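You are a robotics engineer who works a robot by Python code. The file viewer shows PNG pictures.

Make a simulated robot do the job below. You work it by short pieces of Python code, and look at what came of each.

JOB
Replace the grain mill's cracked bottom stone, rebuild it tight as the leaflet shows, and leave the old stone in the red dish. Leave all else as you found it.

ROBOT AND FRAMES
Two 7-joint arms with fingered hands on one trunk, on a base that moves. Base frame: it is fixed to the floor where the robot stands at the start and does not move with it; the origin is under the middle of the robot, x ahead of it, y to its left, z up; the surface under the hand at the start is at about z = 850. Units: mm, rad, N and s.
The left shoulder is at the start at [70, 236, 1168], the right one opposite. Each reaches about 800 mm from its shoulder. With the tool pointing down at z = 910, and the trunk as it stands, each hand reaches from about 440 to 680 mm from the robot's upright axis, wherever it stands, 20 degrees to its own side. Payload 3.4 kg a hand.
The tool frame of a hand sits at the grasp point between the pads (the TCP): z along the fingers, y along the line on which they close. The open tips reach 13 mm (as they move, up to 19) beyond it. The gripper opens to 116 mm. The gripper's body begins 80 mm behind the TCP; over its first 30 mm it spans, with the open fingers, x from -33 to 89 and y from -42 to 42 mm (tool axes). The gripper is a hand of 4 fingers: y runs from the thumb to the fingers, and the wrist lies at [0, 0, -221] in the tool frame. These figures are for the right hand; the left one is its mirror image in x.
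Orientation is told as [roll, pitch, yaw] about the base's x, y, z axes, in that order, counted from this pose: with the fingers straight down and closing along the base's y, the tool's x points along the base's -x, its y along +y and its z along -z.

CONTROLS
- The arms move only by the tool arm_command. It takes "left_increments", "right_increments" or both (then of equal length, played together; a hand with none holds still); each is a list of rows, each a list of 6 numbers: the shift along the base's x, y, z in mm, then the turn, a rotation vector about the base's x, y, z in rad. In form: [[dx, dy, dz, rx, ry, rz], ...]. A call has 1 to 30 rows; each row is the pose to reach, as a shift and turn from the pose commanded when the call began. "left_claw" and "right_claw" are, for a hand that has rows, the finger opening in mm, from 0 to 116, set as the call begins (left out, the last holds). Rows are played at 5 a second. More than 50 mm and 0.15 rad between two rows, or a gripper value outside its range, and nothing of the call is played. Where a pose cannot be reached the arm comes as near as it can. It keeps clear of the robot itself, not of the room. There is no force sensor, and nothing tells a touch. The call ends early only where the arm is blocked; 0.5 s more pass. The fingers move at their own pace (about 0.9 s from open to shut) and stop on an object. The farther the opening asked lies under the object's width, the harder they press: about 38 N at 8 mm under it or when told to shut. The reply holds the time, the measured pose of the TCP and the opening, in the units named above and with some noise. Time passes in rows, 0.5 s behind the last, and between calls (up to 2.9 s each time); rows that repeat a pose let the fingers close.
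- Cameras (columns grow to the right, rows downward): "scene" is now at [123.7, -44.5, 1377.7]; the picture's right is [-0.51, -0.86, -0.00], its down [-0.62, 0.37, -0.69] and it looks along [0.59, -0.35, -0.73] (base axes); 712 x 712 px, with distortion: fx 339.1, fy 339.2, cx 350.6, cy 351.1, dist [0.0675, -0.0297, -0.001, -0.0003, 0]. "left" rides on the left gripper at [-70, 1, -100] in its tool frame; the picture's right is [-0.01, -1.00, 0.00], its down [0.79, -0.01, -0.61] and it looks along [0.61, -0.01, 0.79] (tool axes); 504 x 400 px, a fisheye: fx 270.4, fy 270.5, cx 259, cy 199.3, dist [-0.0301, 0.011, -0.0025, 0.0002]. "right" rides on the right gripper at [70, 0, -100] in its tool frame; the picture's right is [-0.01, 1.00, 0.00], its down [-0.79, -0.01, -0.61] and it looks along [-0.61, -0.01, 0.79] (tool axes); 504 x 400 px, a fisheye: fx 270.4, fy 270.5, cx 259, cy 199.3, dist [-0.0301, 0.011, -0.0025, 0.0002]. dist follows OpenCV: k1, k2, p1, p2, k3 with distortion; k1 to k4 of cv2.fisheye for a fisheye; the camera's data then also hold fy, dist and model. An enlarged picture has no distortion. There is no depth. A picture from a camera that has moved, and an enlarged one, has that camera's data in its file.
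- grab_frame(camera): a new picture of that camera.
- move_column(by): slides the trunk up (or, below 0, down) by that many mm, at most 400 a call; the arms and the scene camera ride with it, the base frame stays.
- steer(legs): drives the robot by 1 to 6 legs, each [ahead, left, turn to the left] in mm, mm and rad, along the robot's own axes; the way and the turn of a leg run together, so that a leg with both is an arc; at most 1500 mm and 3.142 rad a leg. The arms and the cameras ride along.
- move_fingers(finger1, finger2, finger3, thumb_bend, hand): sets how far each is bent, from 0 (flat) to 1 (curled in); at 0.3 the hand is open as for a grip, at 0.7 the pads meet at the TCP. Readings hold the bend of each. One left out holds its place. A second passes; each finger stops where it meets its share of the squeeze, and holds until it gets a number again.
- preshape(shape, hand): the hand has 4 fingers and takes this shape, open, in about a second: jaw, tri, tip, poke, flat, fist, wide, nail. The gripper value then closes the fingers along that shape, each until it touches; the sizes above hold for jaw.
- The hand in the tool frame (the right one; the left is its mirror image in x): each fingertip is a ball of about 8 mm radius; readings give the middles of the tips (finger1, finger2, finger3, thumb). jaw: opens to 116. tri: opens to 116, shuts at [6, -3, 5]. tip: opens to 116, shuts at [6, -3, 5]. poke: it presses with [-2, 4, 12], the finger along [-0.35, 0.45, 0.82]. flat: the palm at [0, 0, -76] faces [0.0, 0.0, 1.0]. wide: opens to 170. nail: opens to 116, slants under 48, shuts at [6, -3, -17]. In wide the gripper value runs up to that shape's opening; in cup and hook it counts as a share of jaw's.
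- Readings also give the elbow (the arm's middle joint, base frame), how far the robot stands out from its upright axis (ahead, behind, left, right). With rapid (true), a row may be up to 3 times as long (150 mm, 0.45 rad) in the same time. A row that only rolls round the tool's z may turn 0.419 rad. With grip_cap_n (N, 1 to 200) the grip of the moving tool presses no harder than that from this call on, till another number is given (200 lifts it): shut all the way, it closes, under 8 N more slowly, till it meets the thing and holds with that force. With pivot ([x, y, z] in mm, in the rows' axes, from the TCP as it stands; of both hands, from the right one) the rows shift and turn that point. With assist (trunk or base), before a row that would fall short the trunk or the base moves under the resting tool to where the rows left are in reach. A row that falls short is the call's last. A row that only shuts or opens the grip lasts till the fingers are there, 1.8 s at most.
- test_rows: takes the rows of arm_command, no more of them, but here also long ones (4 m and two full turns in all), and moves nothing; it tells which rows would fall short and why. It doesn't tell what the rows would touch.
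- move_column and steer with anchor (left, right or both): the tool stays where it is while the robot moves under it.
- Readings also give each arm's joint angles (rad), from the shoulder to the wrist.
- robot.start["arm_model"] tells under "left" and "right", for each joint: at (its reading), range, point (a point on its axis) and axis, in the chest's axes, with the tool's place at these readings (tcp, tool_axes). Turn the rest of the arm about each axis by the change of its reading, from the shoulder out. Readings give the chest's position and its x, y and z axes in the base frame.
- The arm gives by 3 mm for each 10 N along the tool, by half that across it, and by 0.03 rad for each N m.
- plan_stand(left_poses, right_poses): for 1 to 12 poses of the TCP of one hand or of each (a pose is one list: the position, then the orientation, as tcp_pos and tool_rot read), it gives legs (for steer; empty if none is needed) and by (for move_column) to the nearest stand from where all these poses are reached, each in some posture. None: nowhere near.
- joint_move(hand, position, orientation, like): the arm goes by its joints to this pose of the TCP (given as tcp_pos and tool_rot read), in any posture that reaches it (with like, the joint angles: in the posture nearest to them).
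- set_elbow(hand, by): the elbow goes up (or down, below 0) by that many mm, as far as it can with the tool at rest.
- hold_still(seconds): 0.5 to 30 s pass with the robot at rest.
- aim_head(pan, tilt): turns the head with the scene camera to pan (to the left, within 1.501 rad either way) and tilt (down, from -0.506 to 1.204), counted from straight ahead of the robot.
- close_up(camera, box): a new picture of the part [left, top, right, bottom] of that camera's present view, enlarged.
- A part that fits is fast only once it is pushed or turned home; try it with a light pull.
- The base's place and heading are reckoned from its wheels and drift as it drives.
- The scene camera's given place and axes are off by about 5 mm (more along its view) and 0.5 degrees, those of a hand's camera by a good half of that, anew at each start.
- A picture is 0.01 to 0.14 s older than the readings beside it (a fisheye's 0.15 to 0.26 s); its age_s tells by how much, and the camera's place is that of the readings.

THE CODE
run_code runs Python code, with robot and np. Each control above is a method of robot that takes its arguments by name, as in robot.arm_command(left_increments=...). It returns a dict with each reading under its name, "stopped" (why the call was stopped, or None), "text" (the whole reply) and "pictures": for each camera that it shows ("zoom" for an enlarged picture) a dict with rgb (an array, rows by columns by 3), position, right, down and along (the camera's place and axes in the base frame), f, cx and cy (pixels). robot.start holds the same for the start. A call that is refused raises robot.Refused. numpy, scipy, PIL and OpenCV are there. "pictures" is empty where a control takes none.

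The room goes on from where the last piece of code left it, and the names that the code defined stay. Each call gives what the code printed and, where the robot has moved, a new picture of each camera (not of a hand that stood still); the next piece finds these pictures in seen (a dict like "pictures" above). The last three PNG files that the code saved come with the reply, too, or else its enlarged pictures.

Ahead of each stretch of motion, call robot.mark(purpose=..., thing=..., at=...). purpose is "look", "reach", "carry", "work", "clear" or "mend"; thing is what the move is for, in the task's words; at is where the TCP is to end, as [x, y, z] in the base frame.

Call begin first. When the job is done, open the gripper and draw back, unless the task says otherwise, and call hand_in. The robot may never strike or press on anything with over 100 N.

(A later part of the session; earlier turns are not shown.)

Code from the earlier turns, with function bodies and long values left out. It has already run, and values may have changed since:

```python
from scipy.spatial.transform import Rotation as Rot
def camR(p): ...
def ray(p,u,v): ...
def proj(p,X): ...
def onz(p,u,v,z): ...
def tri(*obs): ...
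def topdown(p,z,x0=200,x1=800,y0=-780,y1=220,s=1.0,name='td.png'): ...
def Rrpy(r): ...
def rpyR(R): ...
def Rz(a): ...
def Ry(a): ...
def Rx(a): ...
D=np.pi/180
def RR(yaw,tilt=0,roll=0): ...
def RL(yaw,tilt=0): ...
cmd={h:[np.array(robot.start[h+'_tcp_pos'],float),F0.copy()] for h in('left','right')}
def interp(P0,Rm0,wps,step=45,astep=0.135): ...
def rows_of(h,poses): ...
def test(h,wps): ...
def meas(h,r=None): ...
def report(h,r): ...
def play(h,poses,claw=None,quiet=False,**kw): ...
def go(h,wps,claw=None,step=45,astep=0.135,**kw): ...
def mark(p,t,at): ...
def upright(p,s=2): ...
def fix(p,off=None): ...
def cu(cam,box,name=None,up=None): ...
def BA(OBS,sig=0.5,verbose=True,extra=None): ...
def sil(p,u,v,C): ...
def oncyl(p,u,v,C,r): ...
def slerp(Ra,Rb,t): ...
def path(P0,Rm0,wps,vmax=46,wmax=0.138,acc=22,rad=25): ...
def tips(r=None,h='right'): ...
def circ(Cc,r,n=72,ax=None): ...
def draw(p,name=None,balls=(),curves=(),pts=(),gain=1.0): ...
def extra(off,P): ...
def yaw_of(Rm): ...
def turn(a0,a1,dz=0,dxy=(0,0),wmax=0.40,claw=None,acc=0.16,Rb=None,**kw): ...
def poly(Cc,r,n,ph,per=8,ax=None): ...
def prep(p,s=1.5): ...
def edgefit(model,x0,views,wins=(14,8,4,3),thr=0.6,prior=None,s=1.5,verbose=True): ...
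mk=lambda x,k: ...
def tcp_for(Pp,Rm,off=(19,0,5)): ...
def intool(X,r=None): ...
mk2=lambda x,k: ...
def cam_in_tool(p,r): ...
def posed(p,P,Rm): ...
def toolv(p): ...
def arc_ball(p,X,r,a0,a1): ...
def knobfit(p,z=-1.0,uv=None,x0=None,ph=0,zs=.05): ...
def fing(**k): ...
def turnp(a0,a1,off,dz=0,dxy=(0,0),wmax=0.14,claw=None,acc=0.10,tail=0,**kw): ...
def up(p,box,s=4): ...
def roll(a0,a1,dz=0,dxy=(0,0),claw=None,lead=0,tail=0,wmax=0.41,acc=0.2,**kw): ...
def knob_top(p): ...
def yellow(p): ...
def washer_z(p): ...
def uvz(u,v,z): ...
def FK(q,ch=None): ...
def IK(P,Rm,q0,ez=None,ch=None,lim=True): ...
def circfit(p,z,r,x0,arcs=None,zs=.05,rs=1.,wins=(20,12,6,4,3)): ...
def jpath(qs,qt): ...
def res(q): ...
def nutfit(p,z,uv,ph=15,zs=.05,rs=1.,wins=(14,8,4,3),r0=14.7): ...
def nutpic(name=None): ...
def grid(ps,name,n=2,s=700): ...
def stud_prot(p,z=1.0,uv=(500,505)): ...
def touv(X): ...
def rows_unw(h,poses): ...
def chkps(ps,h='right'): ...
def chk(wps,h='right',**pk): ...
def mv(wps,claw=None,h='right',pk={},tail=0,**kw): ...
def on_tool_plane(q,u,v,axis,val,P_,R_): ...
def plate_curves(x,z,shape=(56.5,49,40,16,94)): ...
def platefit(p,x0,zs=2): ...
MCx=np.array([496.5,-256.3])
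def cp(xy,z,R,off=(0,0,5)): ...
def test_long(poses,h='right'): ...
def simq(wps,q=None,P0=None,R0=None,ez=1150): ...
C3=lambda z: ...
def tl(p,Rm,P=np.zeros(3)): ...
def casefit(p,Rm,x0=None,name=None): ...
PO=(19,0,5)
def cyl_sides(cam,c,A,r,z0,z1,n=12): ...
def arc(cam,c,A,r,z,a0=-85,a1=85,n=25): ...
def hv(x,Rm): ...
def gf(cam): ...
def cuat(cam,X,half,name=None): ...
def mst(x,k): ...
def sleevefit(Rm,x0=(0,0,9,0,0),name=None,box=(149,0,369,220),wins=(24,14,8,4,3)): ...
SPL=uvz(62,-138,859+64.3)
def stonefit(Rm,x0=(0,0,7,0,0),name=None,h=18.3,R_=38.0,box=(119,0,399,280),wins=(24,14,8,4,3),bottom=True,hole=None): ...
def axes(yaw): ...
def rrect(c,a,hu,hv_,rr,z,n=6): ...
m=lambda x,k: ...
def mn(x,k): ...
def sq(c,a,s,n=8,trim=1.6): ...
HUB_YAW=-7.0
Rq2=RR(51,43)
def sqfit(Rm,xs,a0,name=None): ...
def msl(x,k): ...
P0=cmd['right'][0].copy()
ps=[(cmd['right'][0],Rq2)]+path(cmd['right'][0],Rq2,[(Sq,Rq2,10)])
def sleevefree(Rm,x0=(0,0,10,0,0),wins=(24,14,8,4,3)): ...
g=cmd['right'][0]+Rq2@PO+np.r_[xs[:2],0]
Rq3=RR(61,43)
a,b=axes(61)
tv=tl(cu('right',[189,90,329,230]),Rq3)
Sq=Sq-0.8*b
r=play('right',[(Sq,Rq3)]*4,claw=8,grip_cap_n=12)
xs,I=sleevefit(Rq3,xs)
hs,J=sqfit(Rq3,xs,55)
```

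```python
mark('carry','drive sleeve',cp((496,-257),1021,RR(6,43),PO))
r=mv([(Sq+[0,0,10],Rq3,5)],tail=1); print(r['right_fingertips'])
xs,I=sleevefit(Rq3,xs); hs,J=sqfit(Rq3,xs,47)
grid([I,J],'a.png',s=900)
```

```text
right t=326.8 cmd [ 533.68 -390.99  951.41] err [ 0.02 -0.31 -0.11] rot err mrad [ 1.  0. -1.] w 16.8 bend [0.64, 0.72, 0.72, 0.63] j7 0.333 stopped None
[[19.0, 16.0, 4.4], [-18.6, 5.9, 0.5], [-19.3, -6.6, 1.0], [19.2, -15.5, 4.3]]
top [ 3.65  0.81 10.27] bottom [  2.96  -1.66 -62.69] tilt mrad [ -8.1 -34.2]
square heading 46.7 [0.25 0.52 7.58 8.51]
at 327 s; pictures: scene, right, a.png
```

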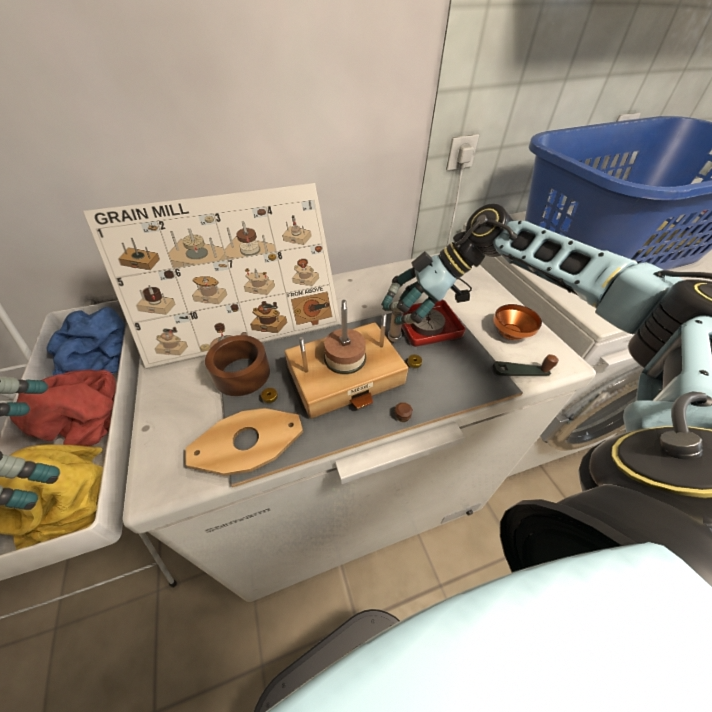

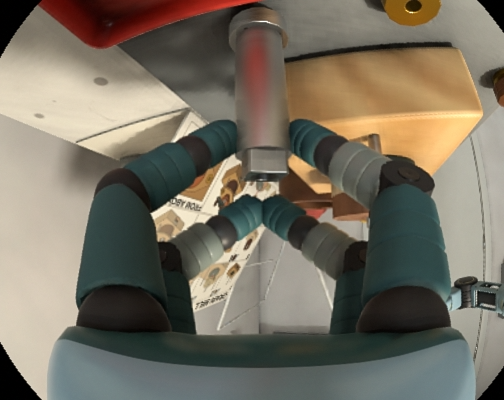

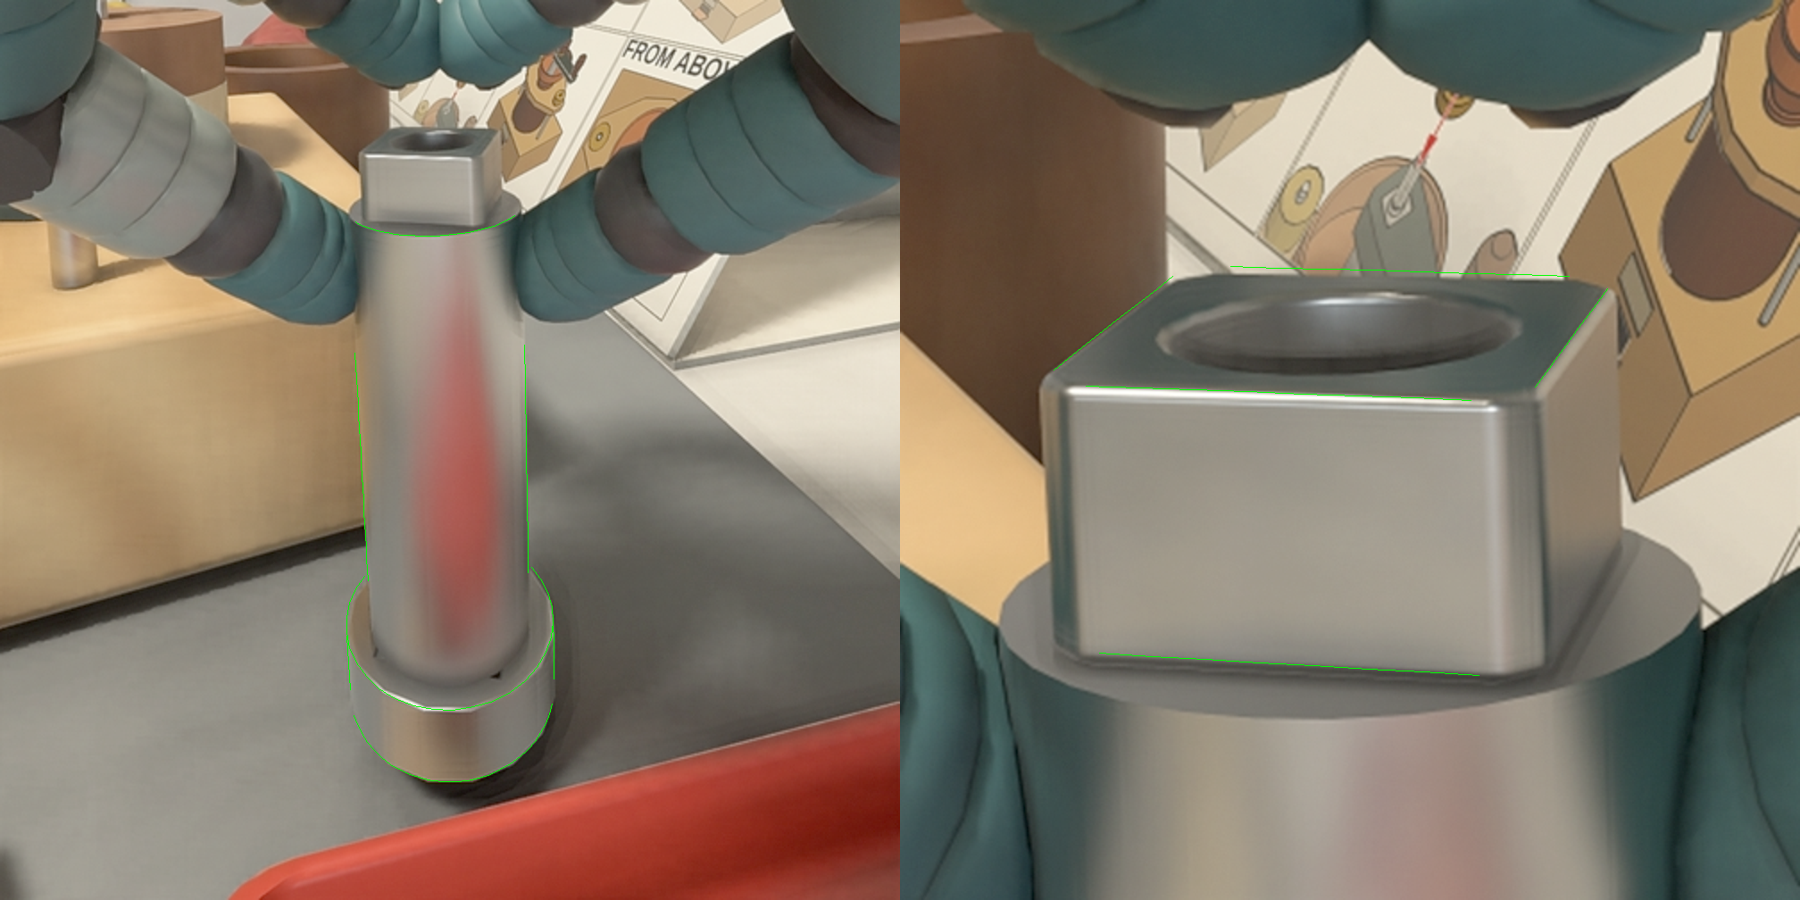

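```python
A=Rot.from_rotvec([xs[3],xs[4],0]).as_matrix()
pb=Rq3.T@(Rq3@np.array(PO,float)+xs[:3]+A@[0,0,-73]); print(pb)
Rm_s=Rz((HUB_YAW-46.7)*D)@A.T@Rq3
AX=np.array([495.95,-257.0])
def sb(xy,z,R): return np.array([xy[0],xy[1],z])-R@pb
P0=cmd['right'][0]
Rmid=slerp(Rq3,Rm_s,0.35); Rm2=slerp(Rq3,Rm_s,0.85)
wps=[(P0+[0,0,50],Rq3,25,20),(sb((522,-385),1030,Rmid),Rmid,None,50),(sb((502,-290),1082,Rm2),Rm2,None,25),(sb(AX,1072,Rm_s),Rm_s,20,8),(sb(AX,1061,Rm_s),Rm_s,8)]
ps=path(cmd['right'][0],cmd['right'][1],wps,acc=14)
for P,R in ps:
    g=P+R@pb; print(np.round(g),'d axis',round(np.linalg.norm(g[:2]-MCx),1),'d Rpost',round(np.linalg.norm(g[:2]-[486.4,-333.5])))
r=mv(wps,pk=dict(acc=14),tail=1); print(r['right_fingertips'])
xs,I=sleevefit(Rm_s,np.r_[Rm_s@Rq3.T@xs[:3],0,0]); hs,J=sqfit(Rm_s,xs,-7)
pl=cuat('left',[496,-257,1085],45)
grid([I,J,pl,cuat('scene',[496,-257,1055],25)],'a.png',s=900)
```

```text
[63.92 -1.66 48.83]
[ 529. -404.  883.] d axis 150.7 d Rpost 82
[ 529. -404.  906.] d axis 150.7 d Rpost 82
[ 527. -401.  940.] d axis 147.6 d Rpost 79
[ 525. -393.  984.] d axis 139.6 d Rpost 71
[ 521. -380. 1021.] d axis 126.2 d Rpost 58
[ 516. -358. 1045.] d axis 103.5 d Rpost 38
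[ 510. -330. 1060.] d axis 75.3 d Rpost 24
[ 505. -303. 1075.] d axis 47.6 d Rpost 35
[ 500. -282. 1079.] d axis 25.6 d Rpost 54
[ 498. -267. 1075.] d axis 10.5 d Rpost 68
[ 496. -257. 1068.] d axis 0.9 d Rpost 77
[ 496. -257. 1061.] d axis 0.9 d Rpost 77
right t=329.7 cmd [ 510.16 -256.21 1140.18] err [ 0.34 -0.09  0.32] rot err mrad [4. 1. 4.] w 16.7 bend [0.64, 0.72, 0.72, 0.63] j7 2.328 stopped None
[[19.0, 15.9, 4.7], [-18.6, 5.9, 0.5], [-19.3, -6.6, 1.0], [19.2, -15.5, 4.3]]
top [3.15 0.69 9.99] bottom [  3.12  -1.51 -63.01] tilt mrad [3.7 0.1]
square heading -10.0 [0.63 0.17 7.6  8.4 ]
at 330 s; pictures: scene, right, a.png
```

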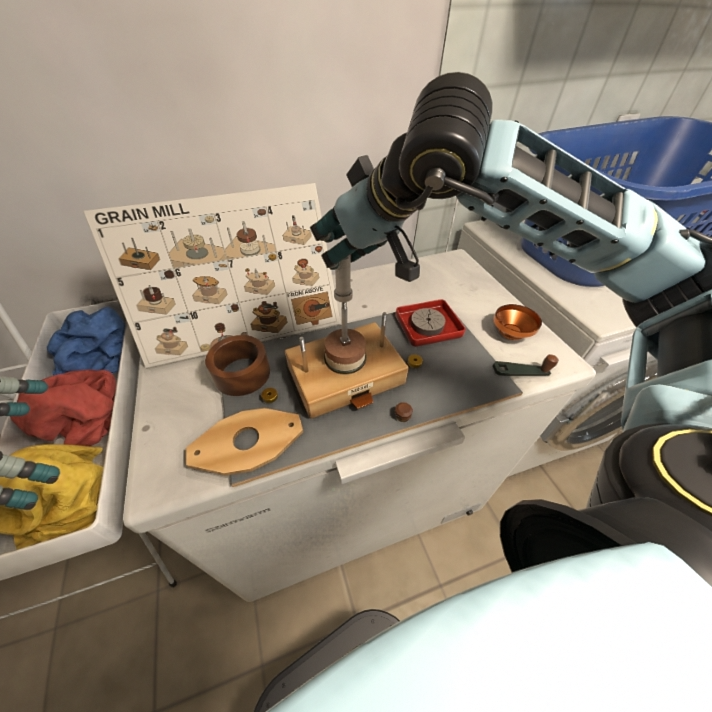

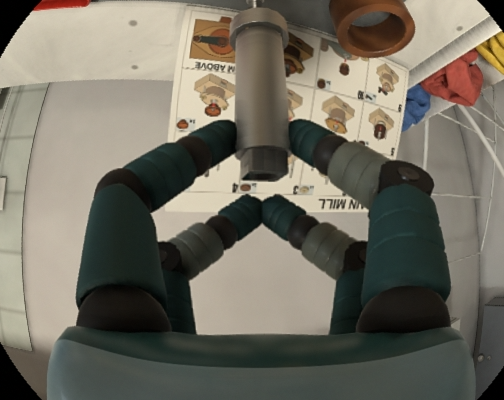

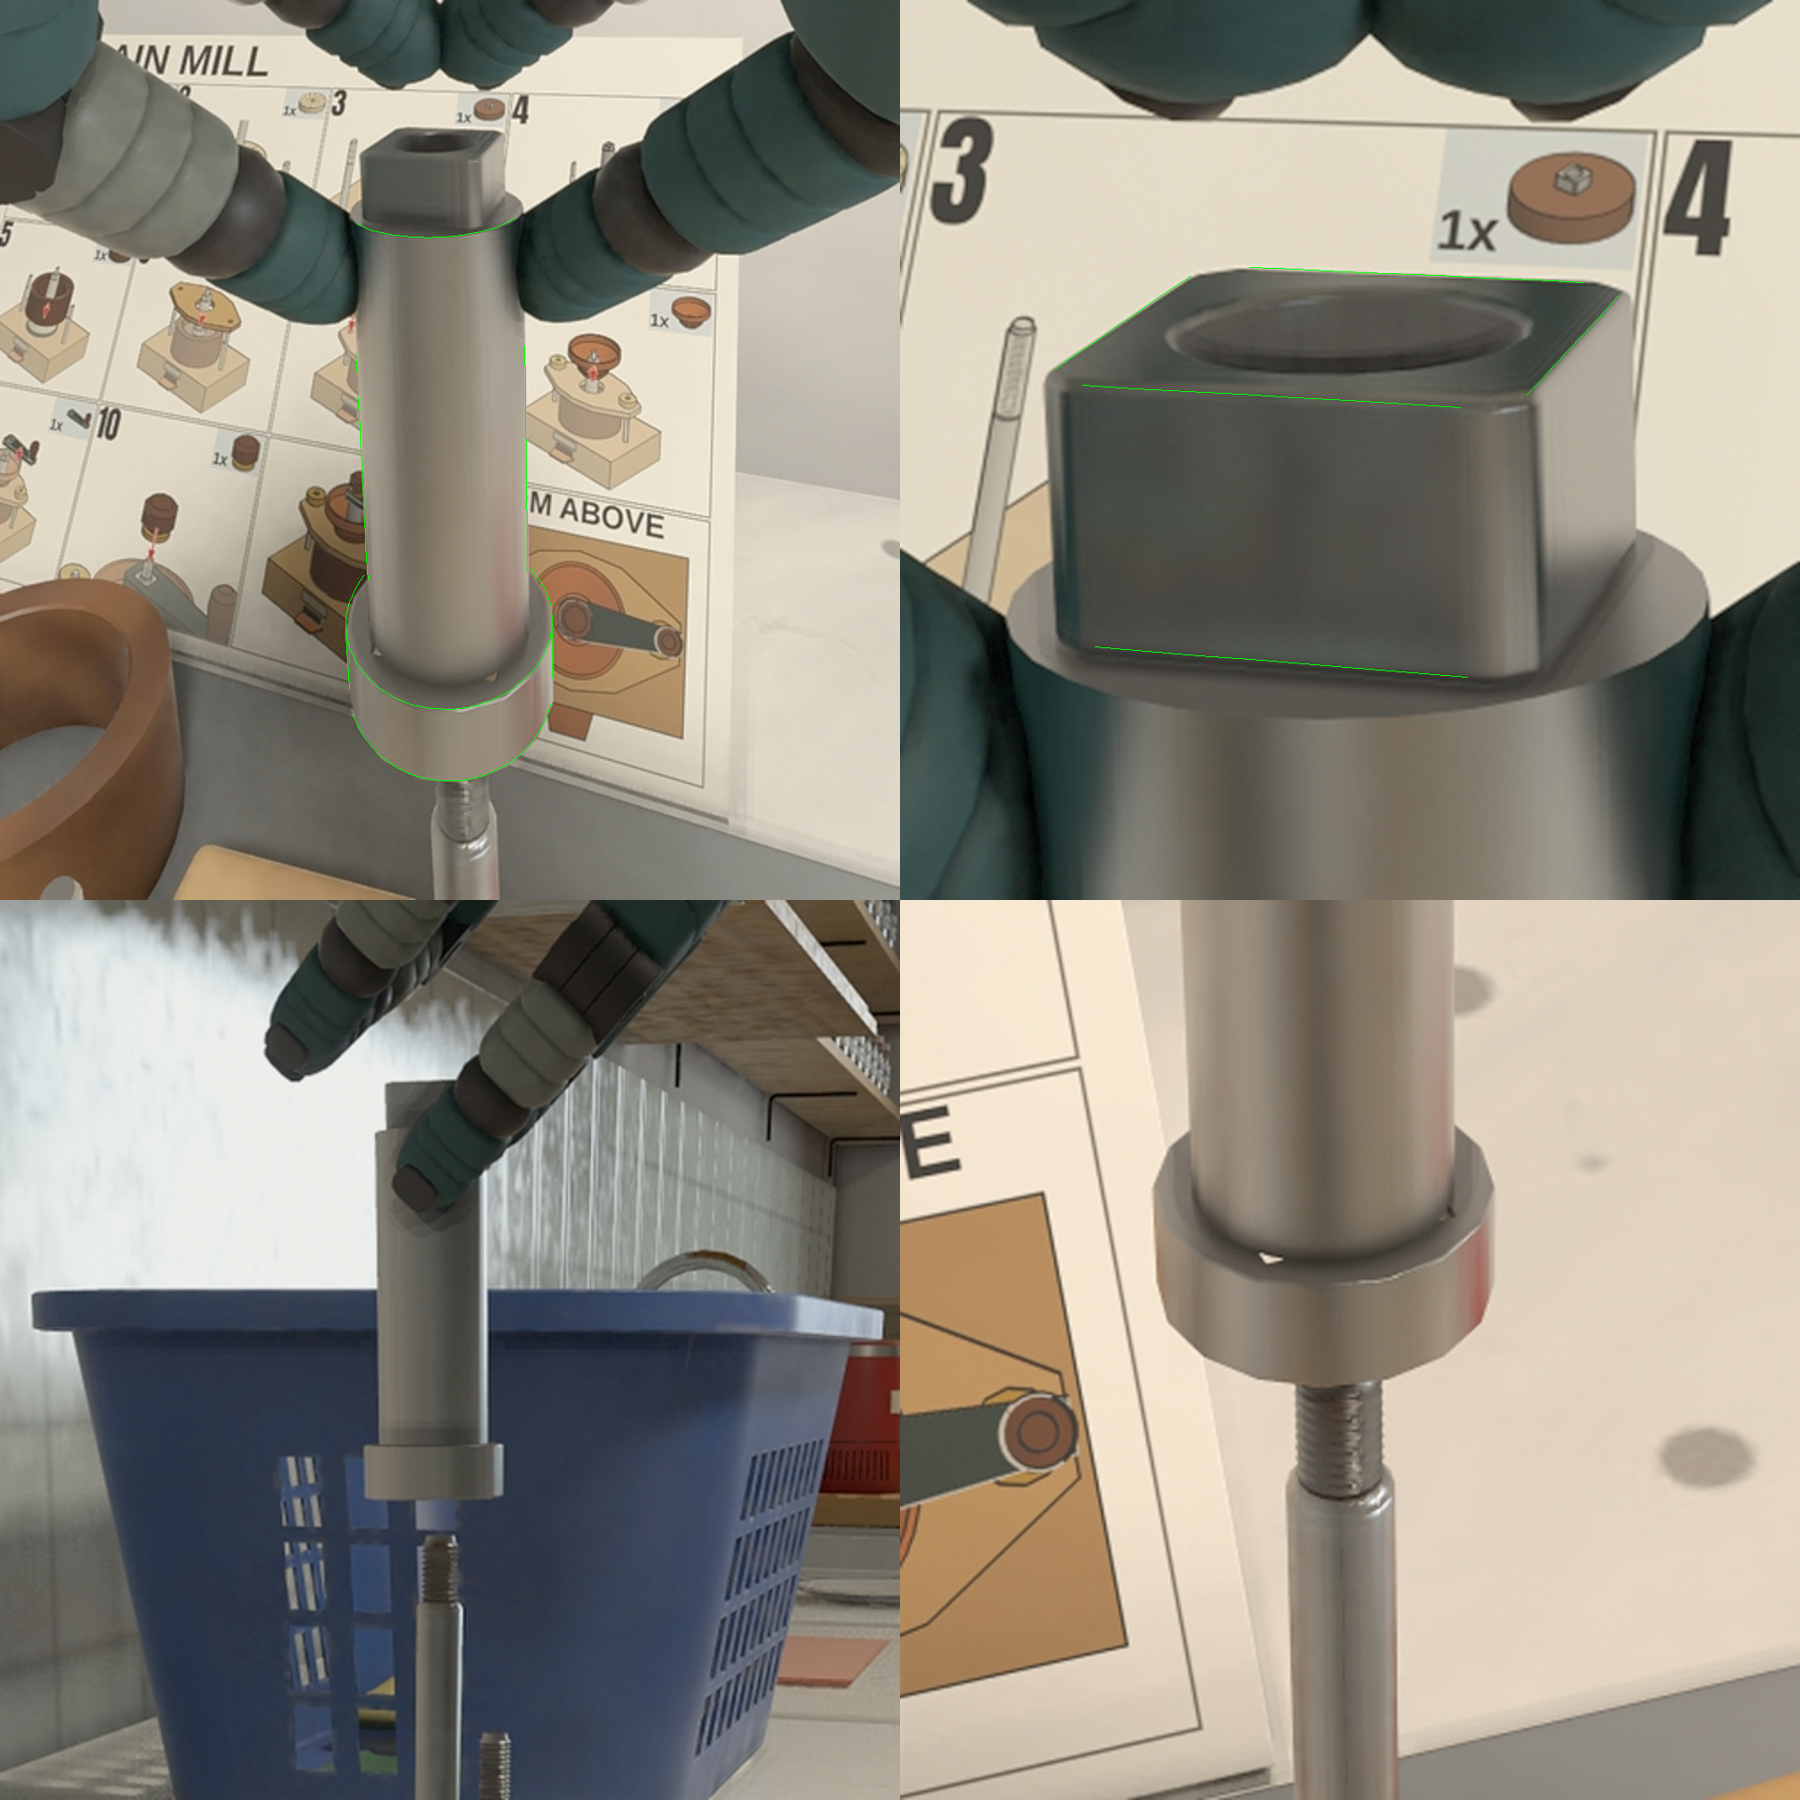

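```python
Pb=cmd['right'][0]+Rm_s@pb
Rm_t=Rz(3*D)@Ry(-0.014)@Rm_s
xy=Pb[:2]+[-1.7,-0.6]
r=mv([(sb(xy,1057,Rm_t),Rm_t,4,1),(sb(xy,1012,Rm_t),Rm_t,7)],tail=0); print(r['right_fingertips'])
xs,I=sleevefit(Rm_t,xs); hs,J=sqfit(Rm_t,xs,-7)
pl=cuat('left',[496,-257,1030],50)
grid([I,J,pl,cuat('scene',[496,-257,990],35)],'a.png',s=900)
```

```text
right t=332.2 cmd [ 507.29 -256.12 1091.37] err [ 0.41 -0.58 -2.37] rot err mrad [ 1. -4. -1.] w 16.7 bend [0.64, 0.72, 0.72, 0.63] j7 2.314 stopped None
[[19.0, 15.9, 4.7], [-18.6, 5.9, 0.5], [-19.3, -6.6, 1.0], [19.2, -15.5, 4.3]]
top [2.88 0.5  9.74] bottom [  2.2   -0.79 -63.24] tilt mrad [15.9 -6.7]
square heading -6.8 [0.67 0.26 7.61 8.53]
at 332 s; pictures: scene, right, a.png
```

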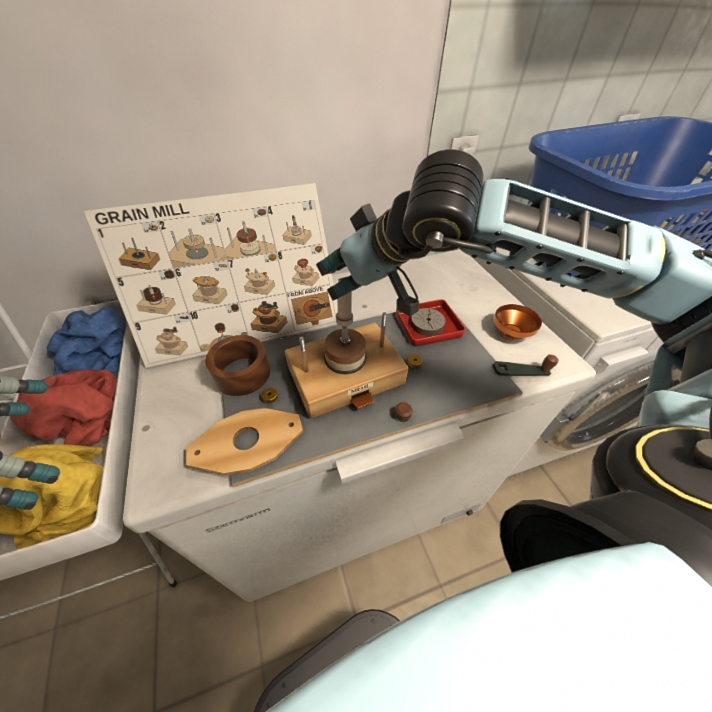

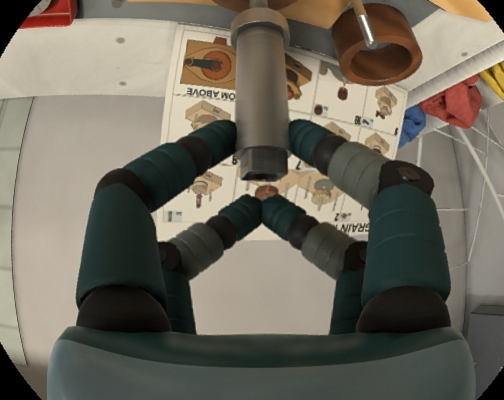

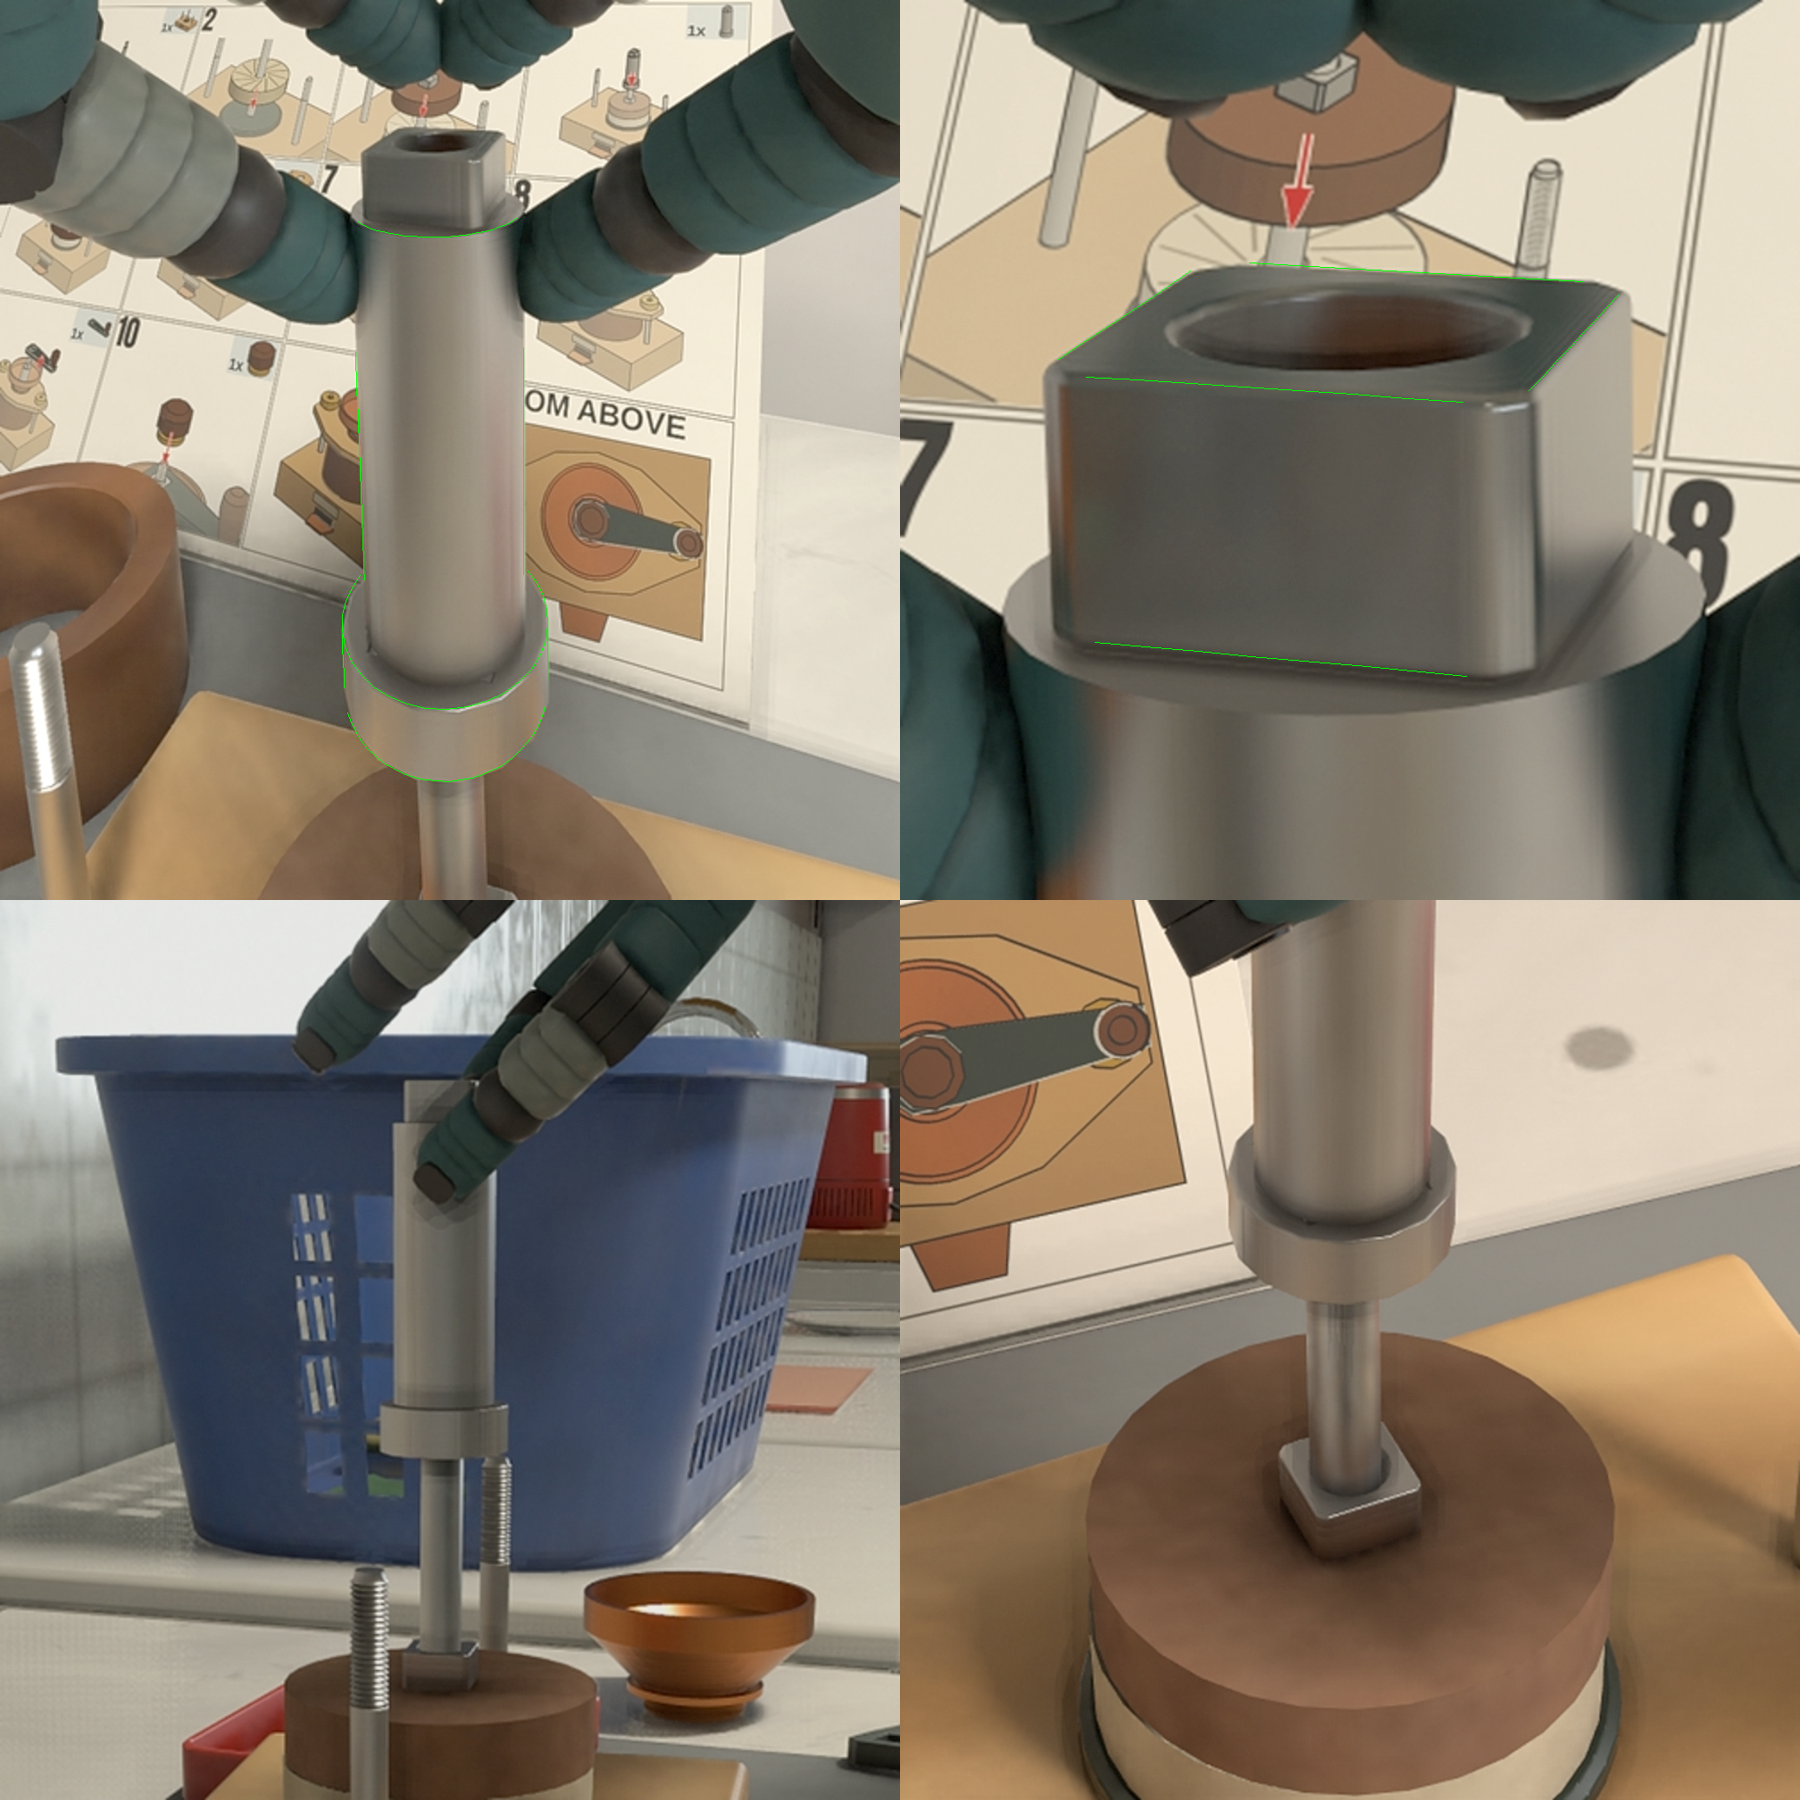

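```python
xy=xy+[0.1,0.9]
r=mv([(sb(xy,971,Rm_t),Rm_t,11,2),(sb(xy,959.5,Rm_t),Rm_t,3.5)],tail=1); print(r['right_fingertips'])
xs,I=sleevefit(Rm_t,xs); hs,J=sqfit(Rm_t,xs,-7)
pl=cuat('left',[496,-257,995],45)
grid([I,J,pl,cuat('scene',[496,-257,965],25)],'a.png',s=900)
```

```text
right t=334.2 cmd [ 507.39 -255.22 1038.87] err [-0.99  0.72  3.73] rot err mrad [ 2. -7.  2.] w 16.7 bend [0.65, 0.72, 0.72, 0.64] j7 2.367 stopped None
[[19.4, 15.0, 3.8], [-18.6, 5.9, 0.5], [-19.3, -6.6, 1.0], [17.7, -16.5, 3.7]]
top [ 3.41 -0.04 12.31] bottom [  1.92  -2.16 -60.68] tilt mrad [  6.5 -19.5]
square heading -6.8 [0.42 0.03 7.47 8.58]
at 334 s; pictures: scene, right, a.png
```

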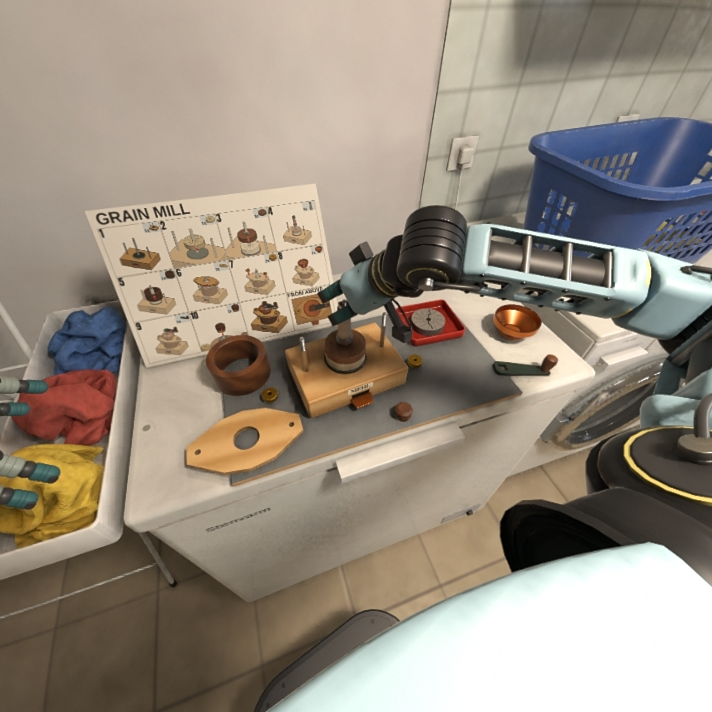

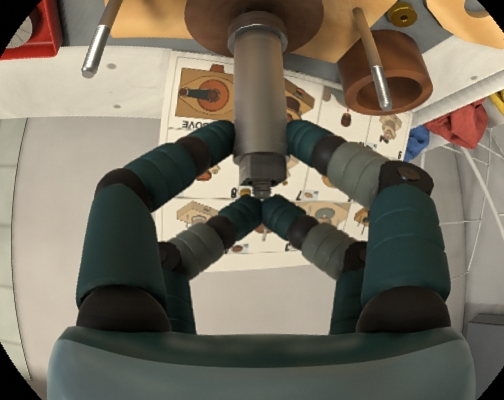

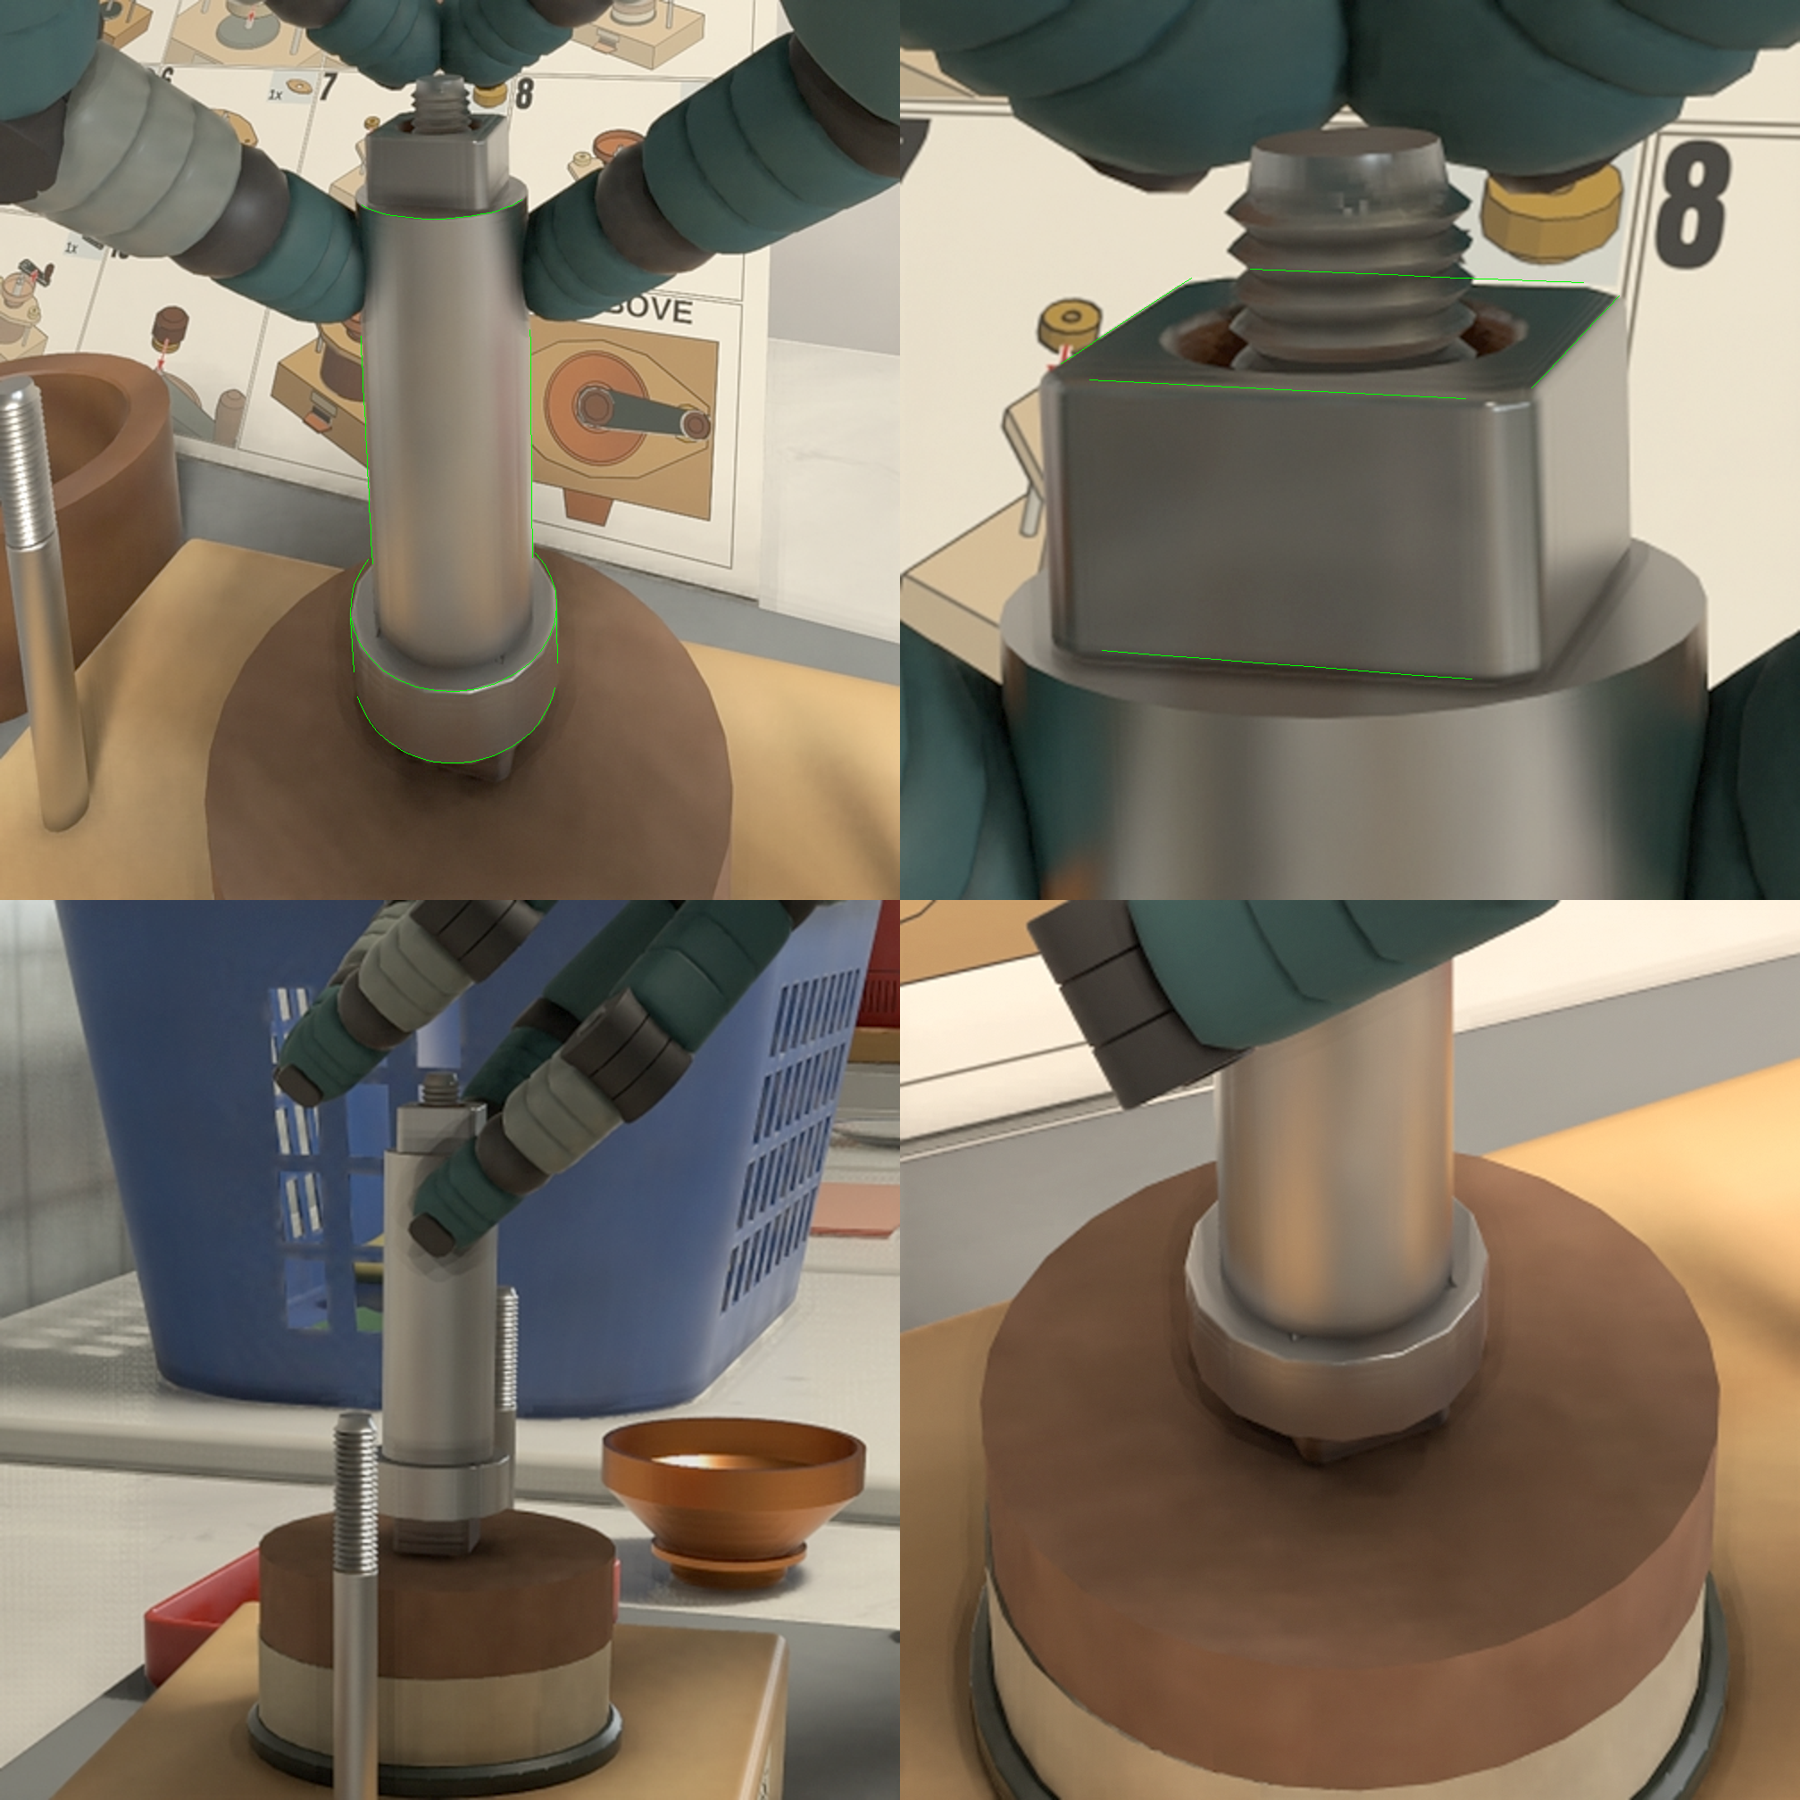

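```python
pl=cuat('left',[496,-257,966],14); ps=cuat('scene',[496,-257,966],16); pr=cu('right',[214,0,304,90])
tvr=fix(pr)
def mj(x,k):
    cam=fix([pl,ps,pr][k])['position']; A=np.eye(3)
    c=np.array([x[0],x[1],x[2]])
    return [arc(cam,c,A,14.85,0,-75,75),arc(cam,c,A,14.85,11,-80,80)]+cyl_sides(cam,c,A,14.85,1,10,6)
def mst(x,k):
    cam=fix([pl,ps,pr][k])['position']; c=np.array([x[0],x[1],x[2]]); return [arc(cam,c,np.eye(3),38,0,-150,150,61)]
grid([draw(p,gain=1.8) for p in (pl,ps,pr)],'a.png',s=1000)
```

```text
at 334 s; pictures: a.png
```

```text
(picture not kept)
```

```python
P0=cmd['right'][0].copy()
mark('mend','drive sleeve',P0+[0,-1.8,-5])
ps=[(P0+d,Rm_t) for d in ([0.2,-0.8,3.5],[0.3,-1.9,4.5],[0.3,-1.9,3],[0.3,-1.9,0.5],[0.3,-1.9,-2],[0.3,-1.9,-4],[0.3,-1.9,-4])]
r=play('right',ps); print(r['right_fingertips'])
xs,I=sleevefit(Rm_t,xs)
pl=cuat('left',[496,-257,995],45)
grid([I,pl,cuat('scene',[496,-257,965],25)],'a.png',s=800)
```

```text
right t=335.6 cmd [ 507.69 -257.12 1034.87] err [0.81 1.82 3.53] rot err mrad [ 1. -5. -1.] w 16.6 bend [0.65, 0.72, 0.72, 0.64] j7 2.361 stopped None
[[19.4, 15.0, 3.8], [-18.6, 5.9, 0.5], [-19.3, -6.6, 1.0], [17.7, -16.5, 3.7]]
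top [ 4.39  0.02 14.46] bottom [  0.82  -1.72 -58.45] tilt mrad [ 16.8 -46.7]
at 336 s; pictures: scene, right, a.png
```

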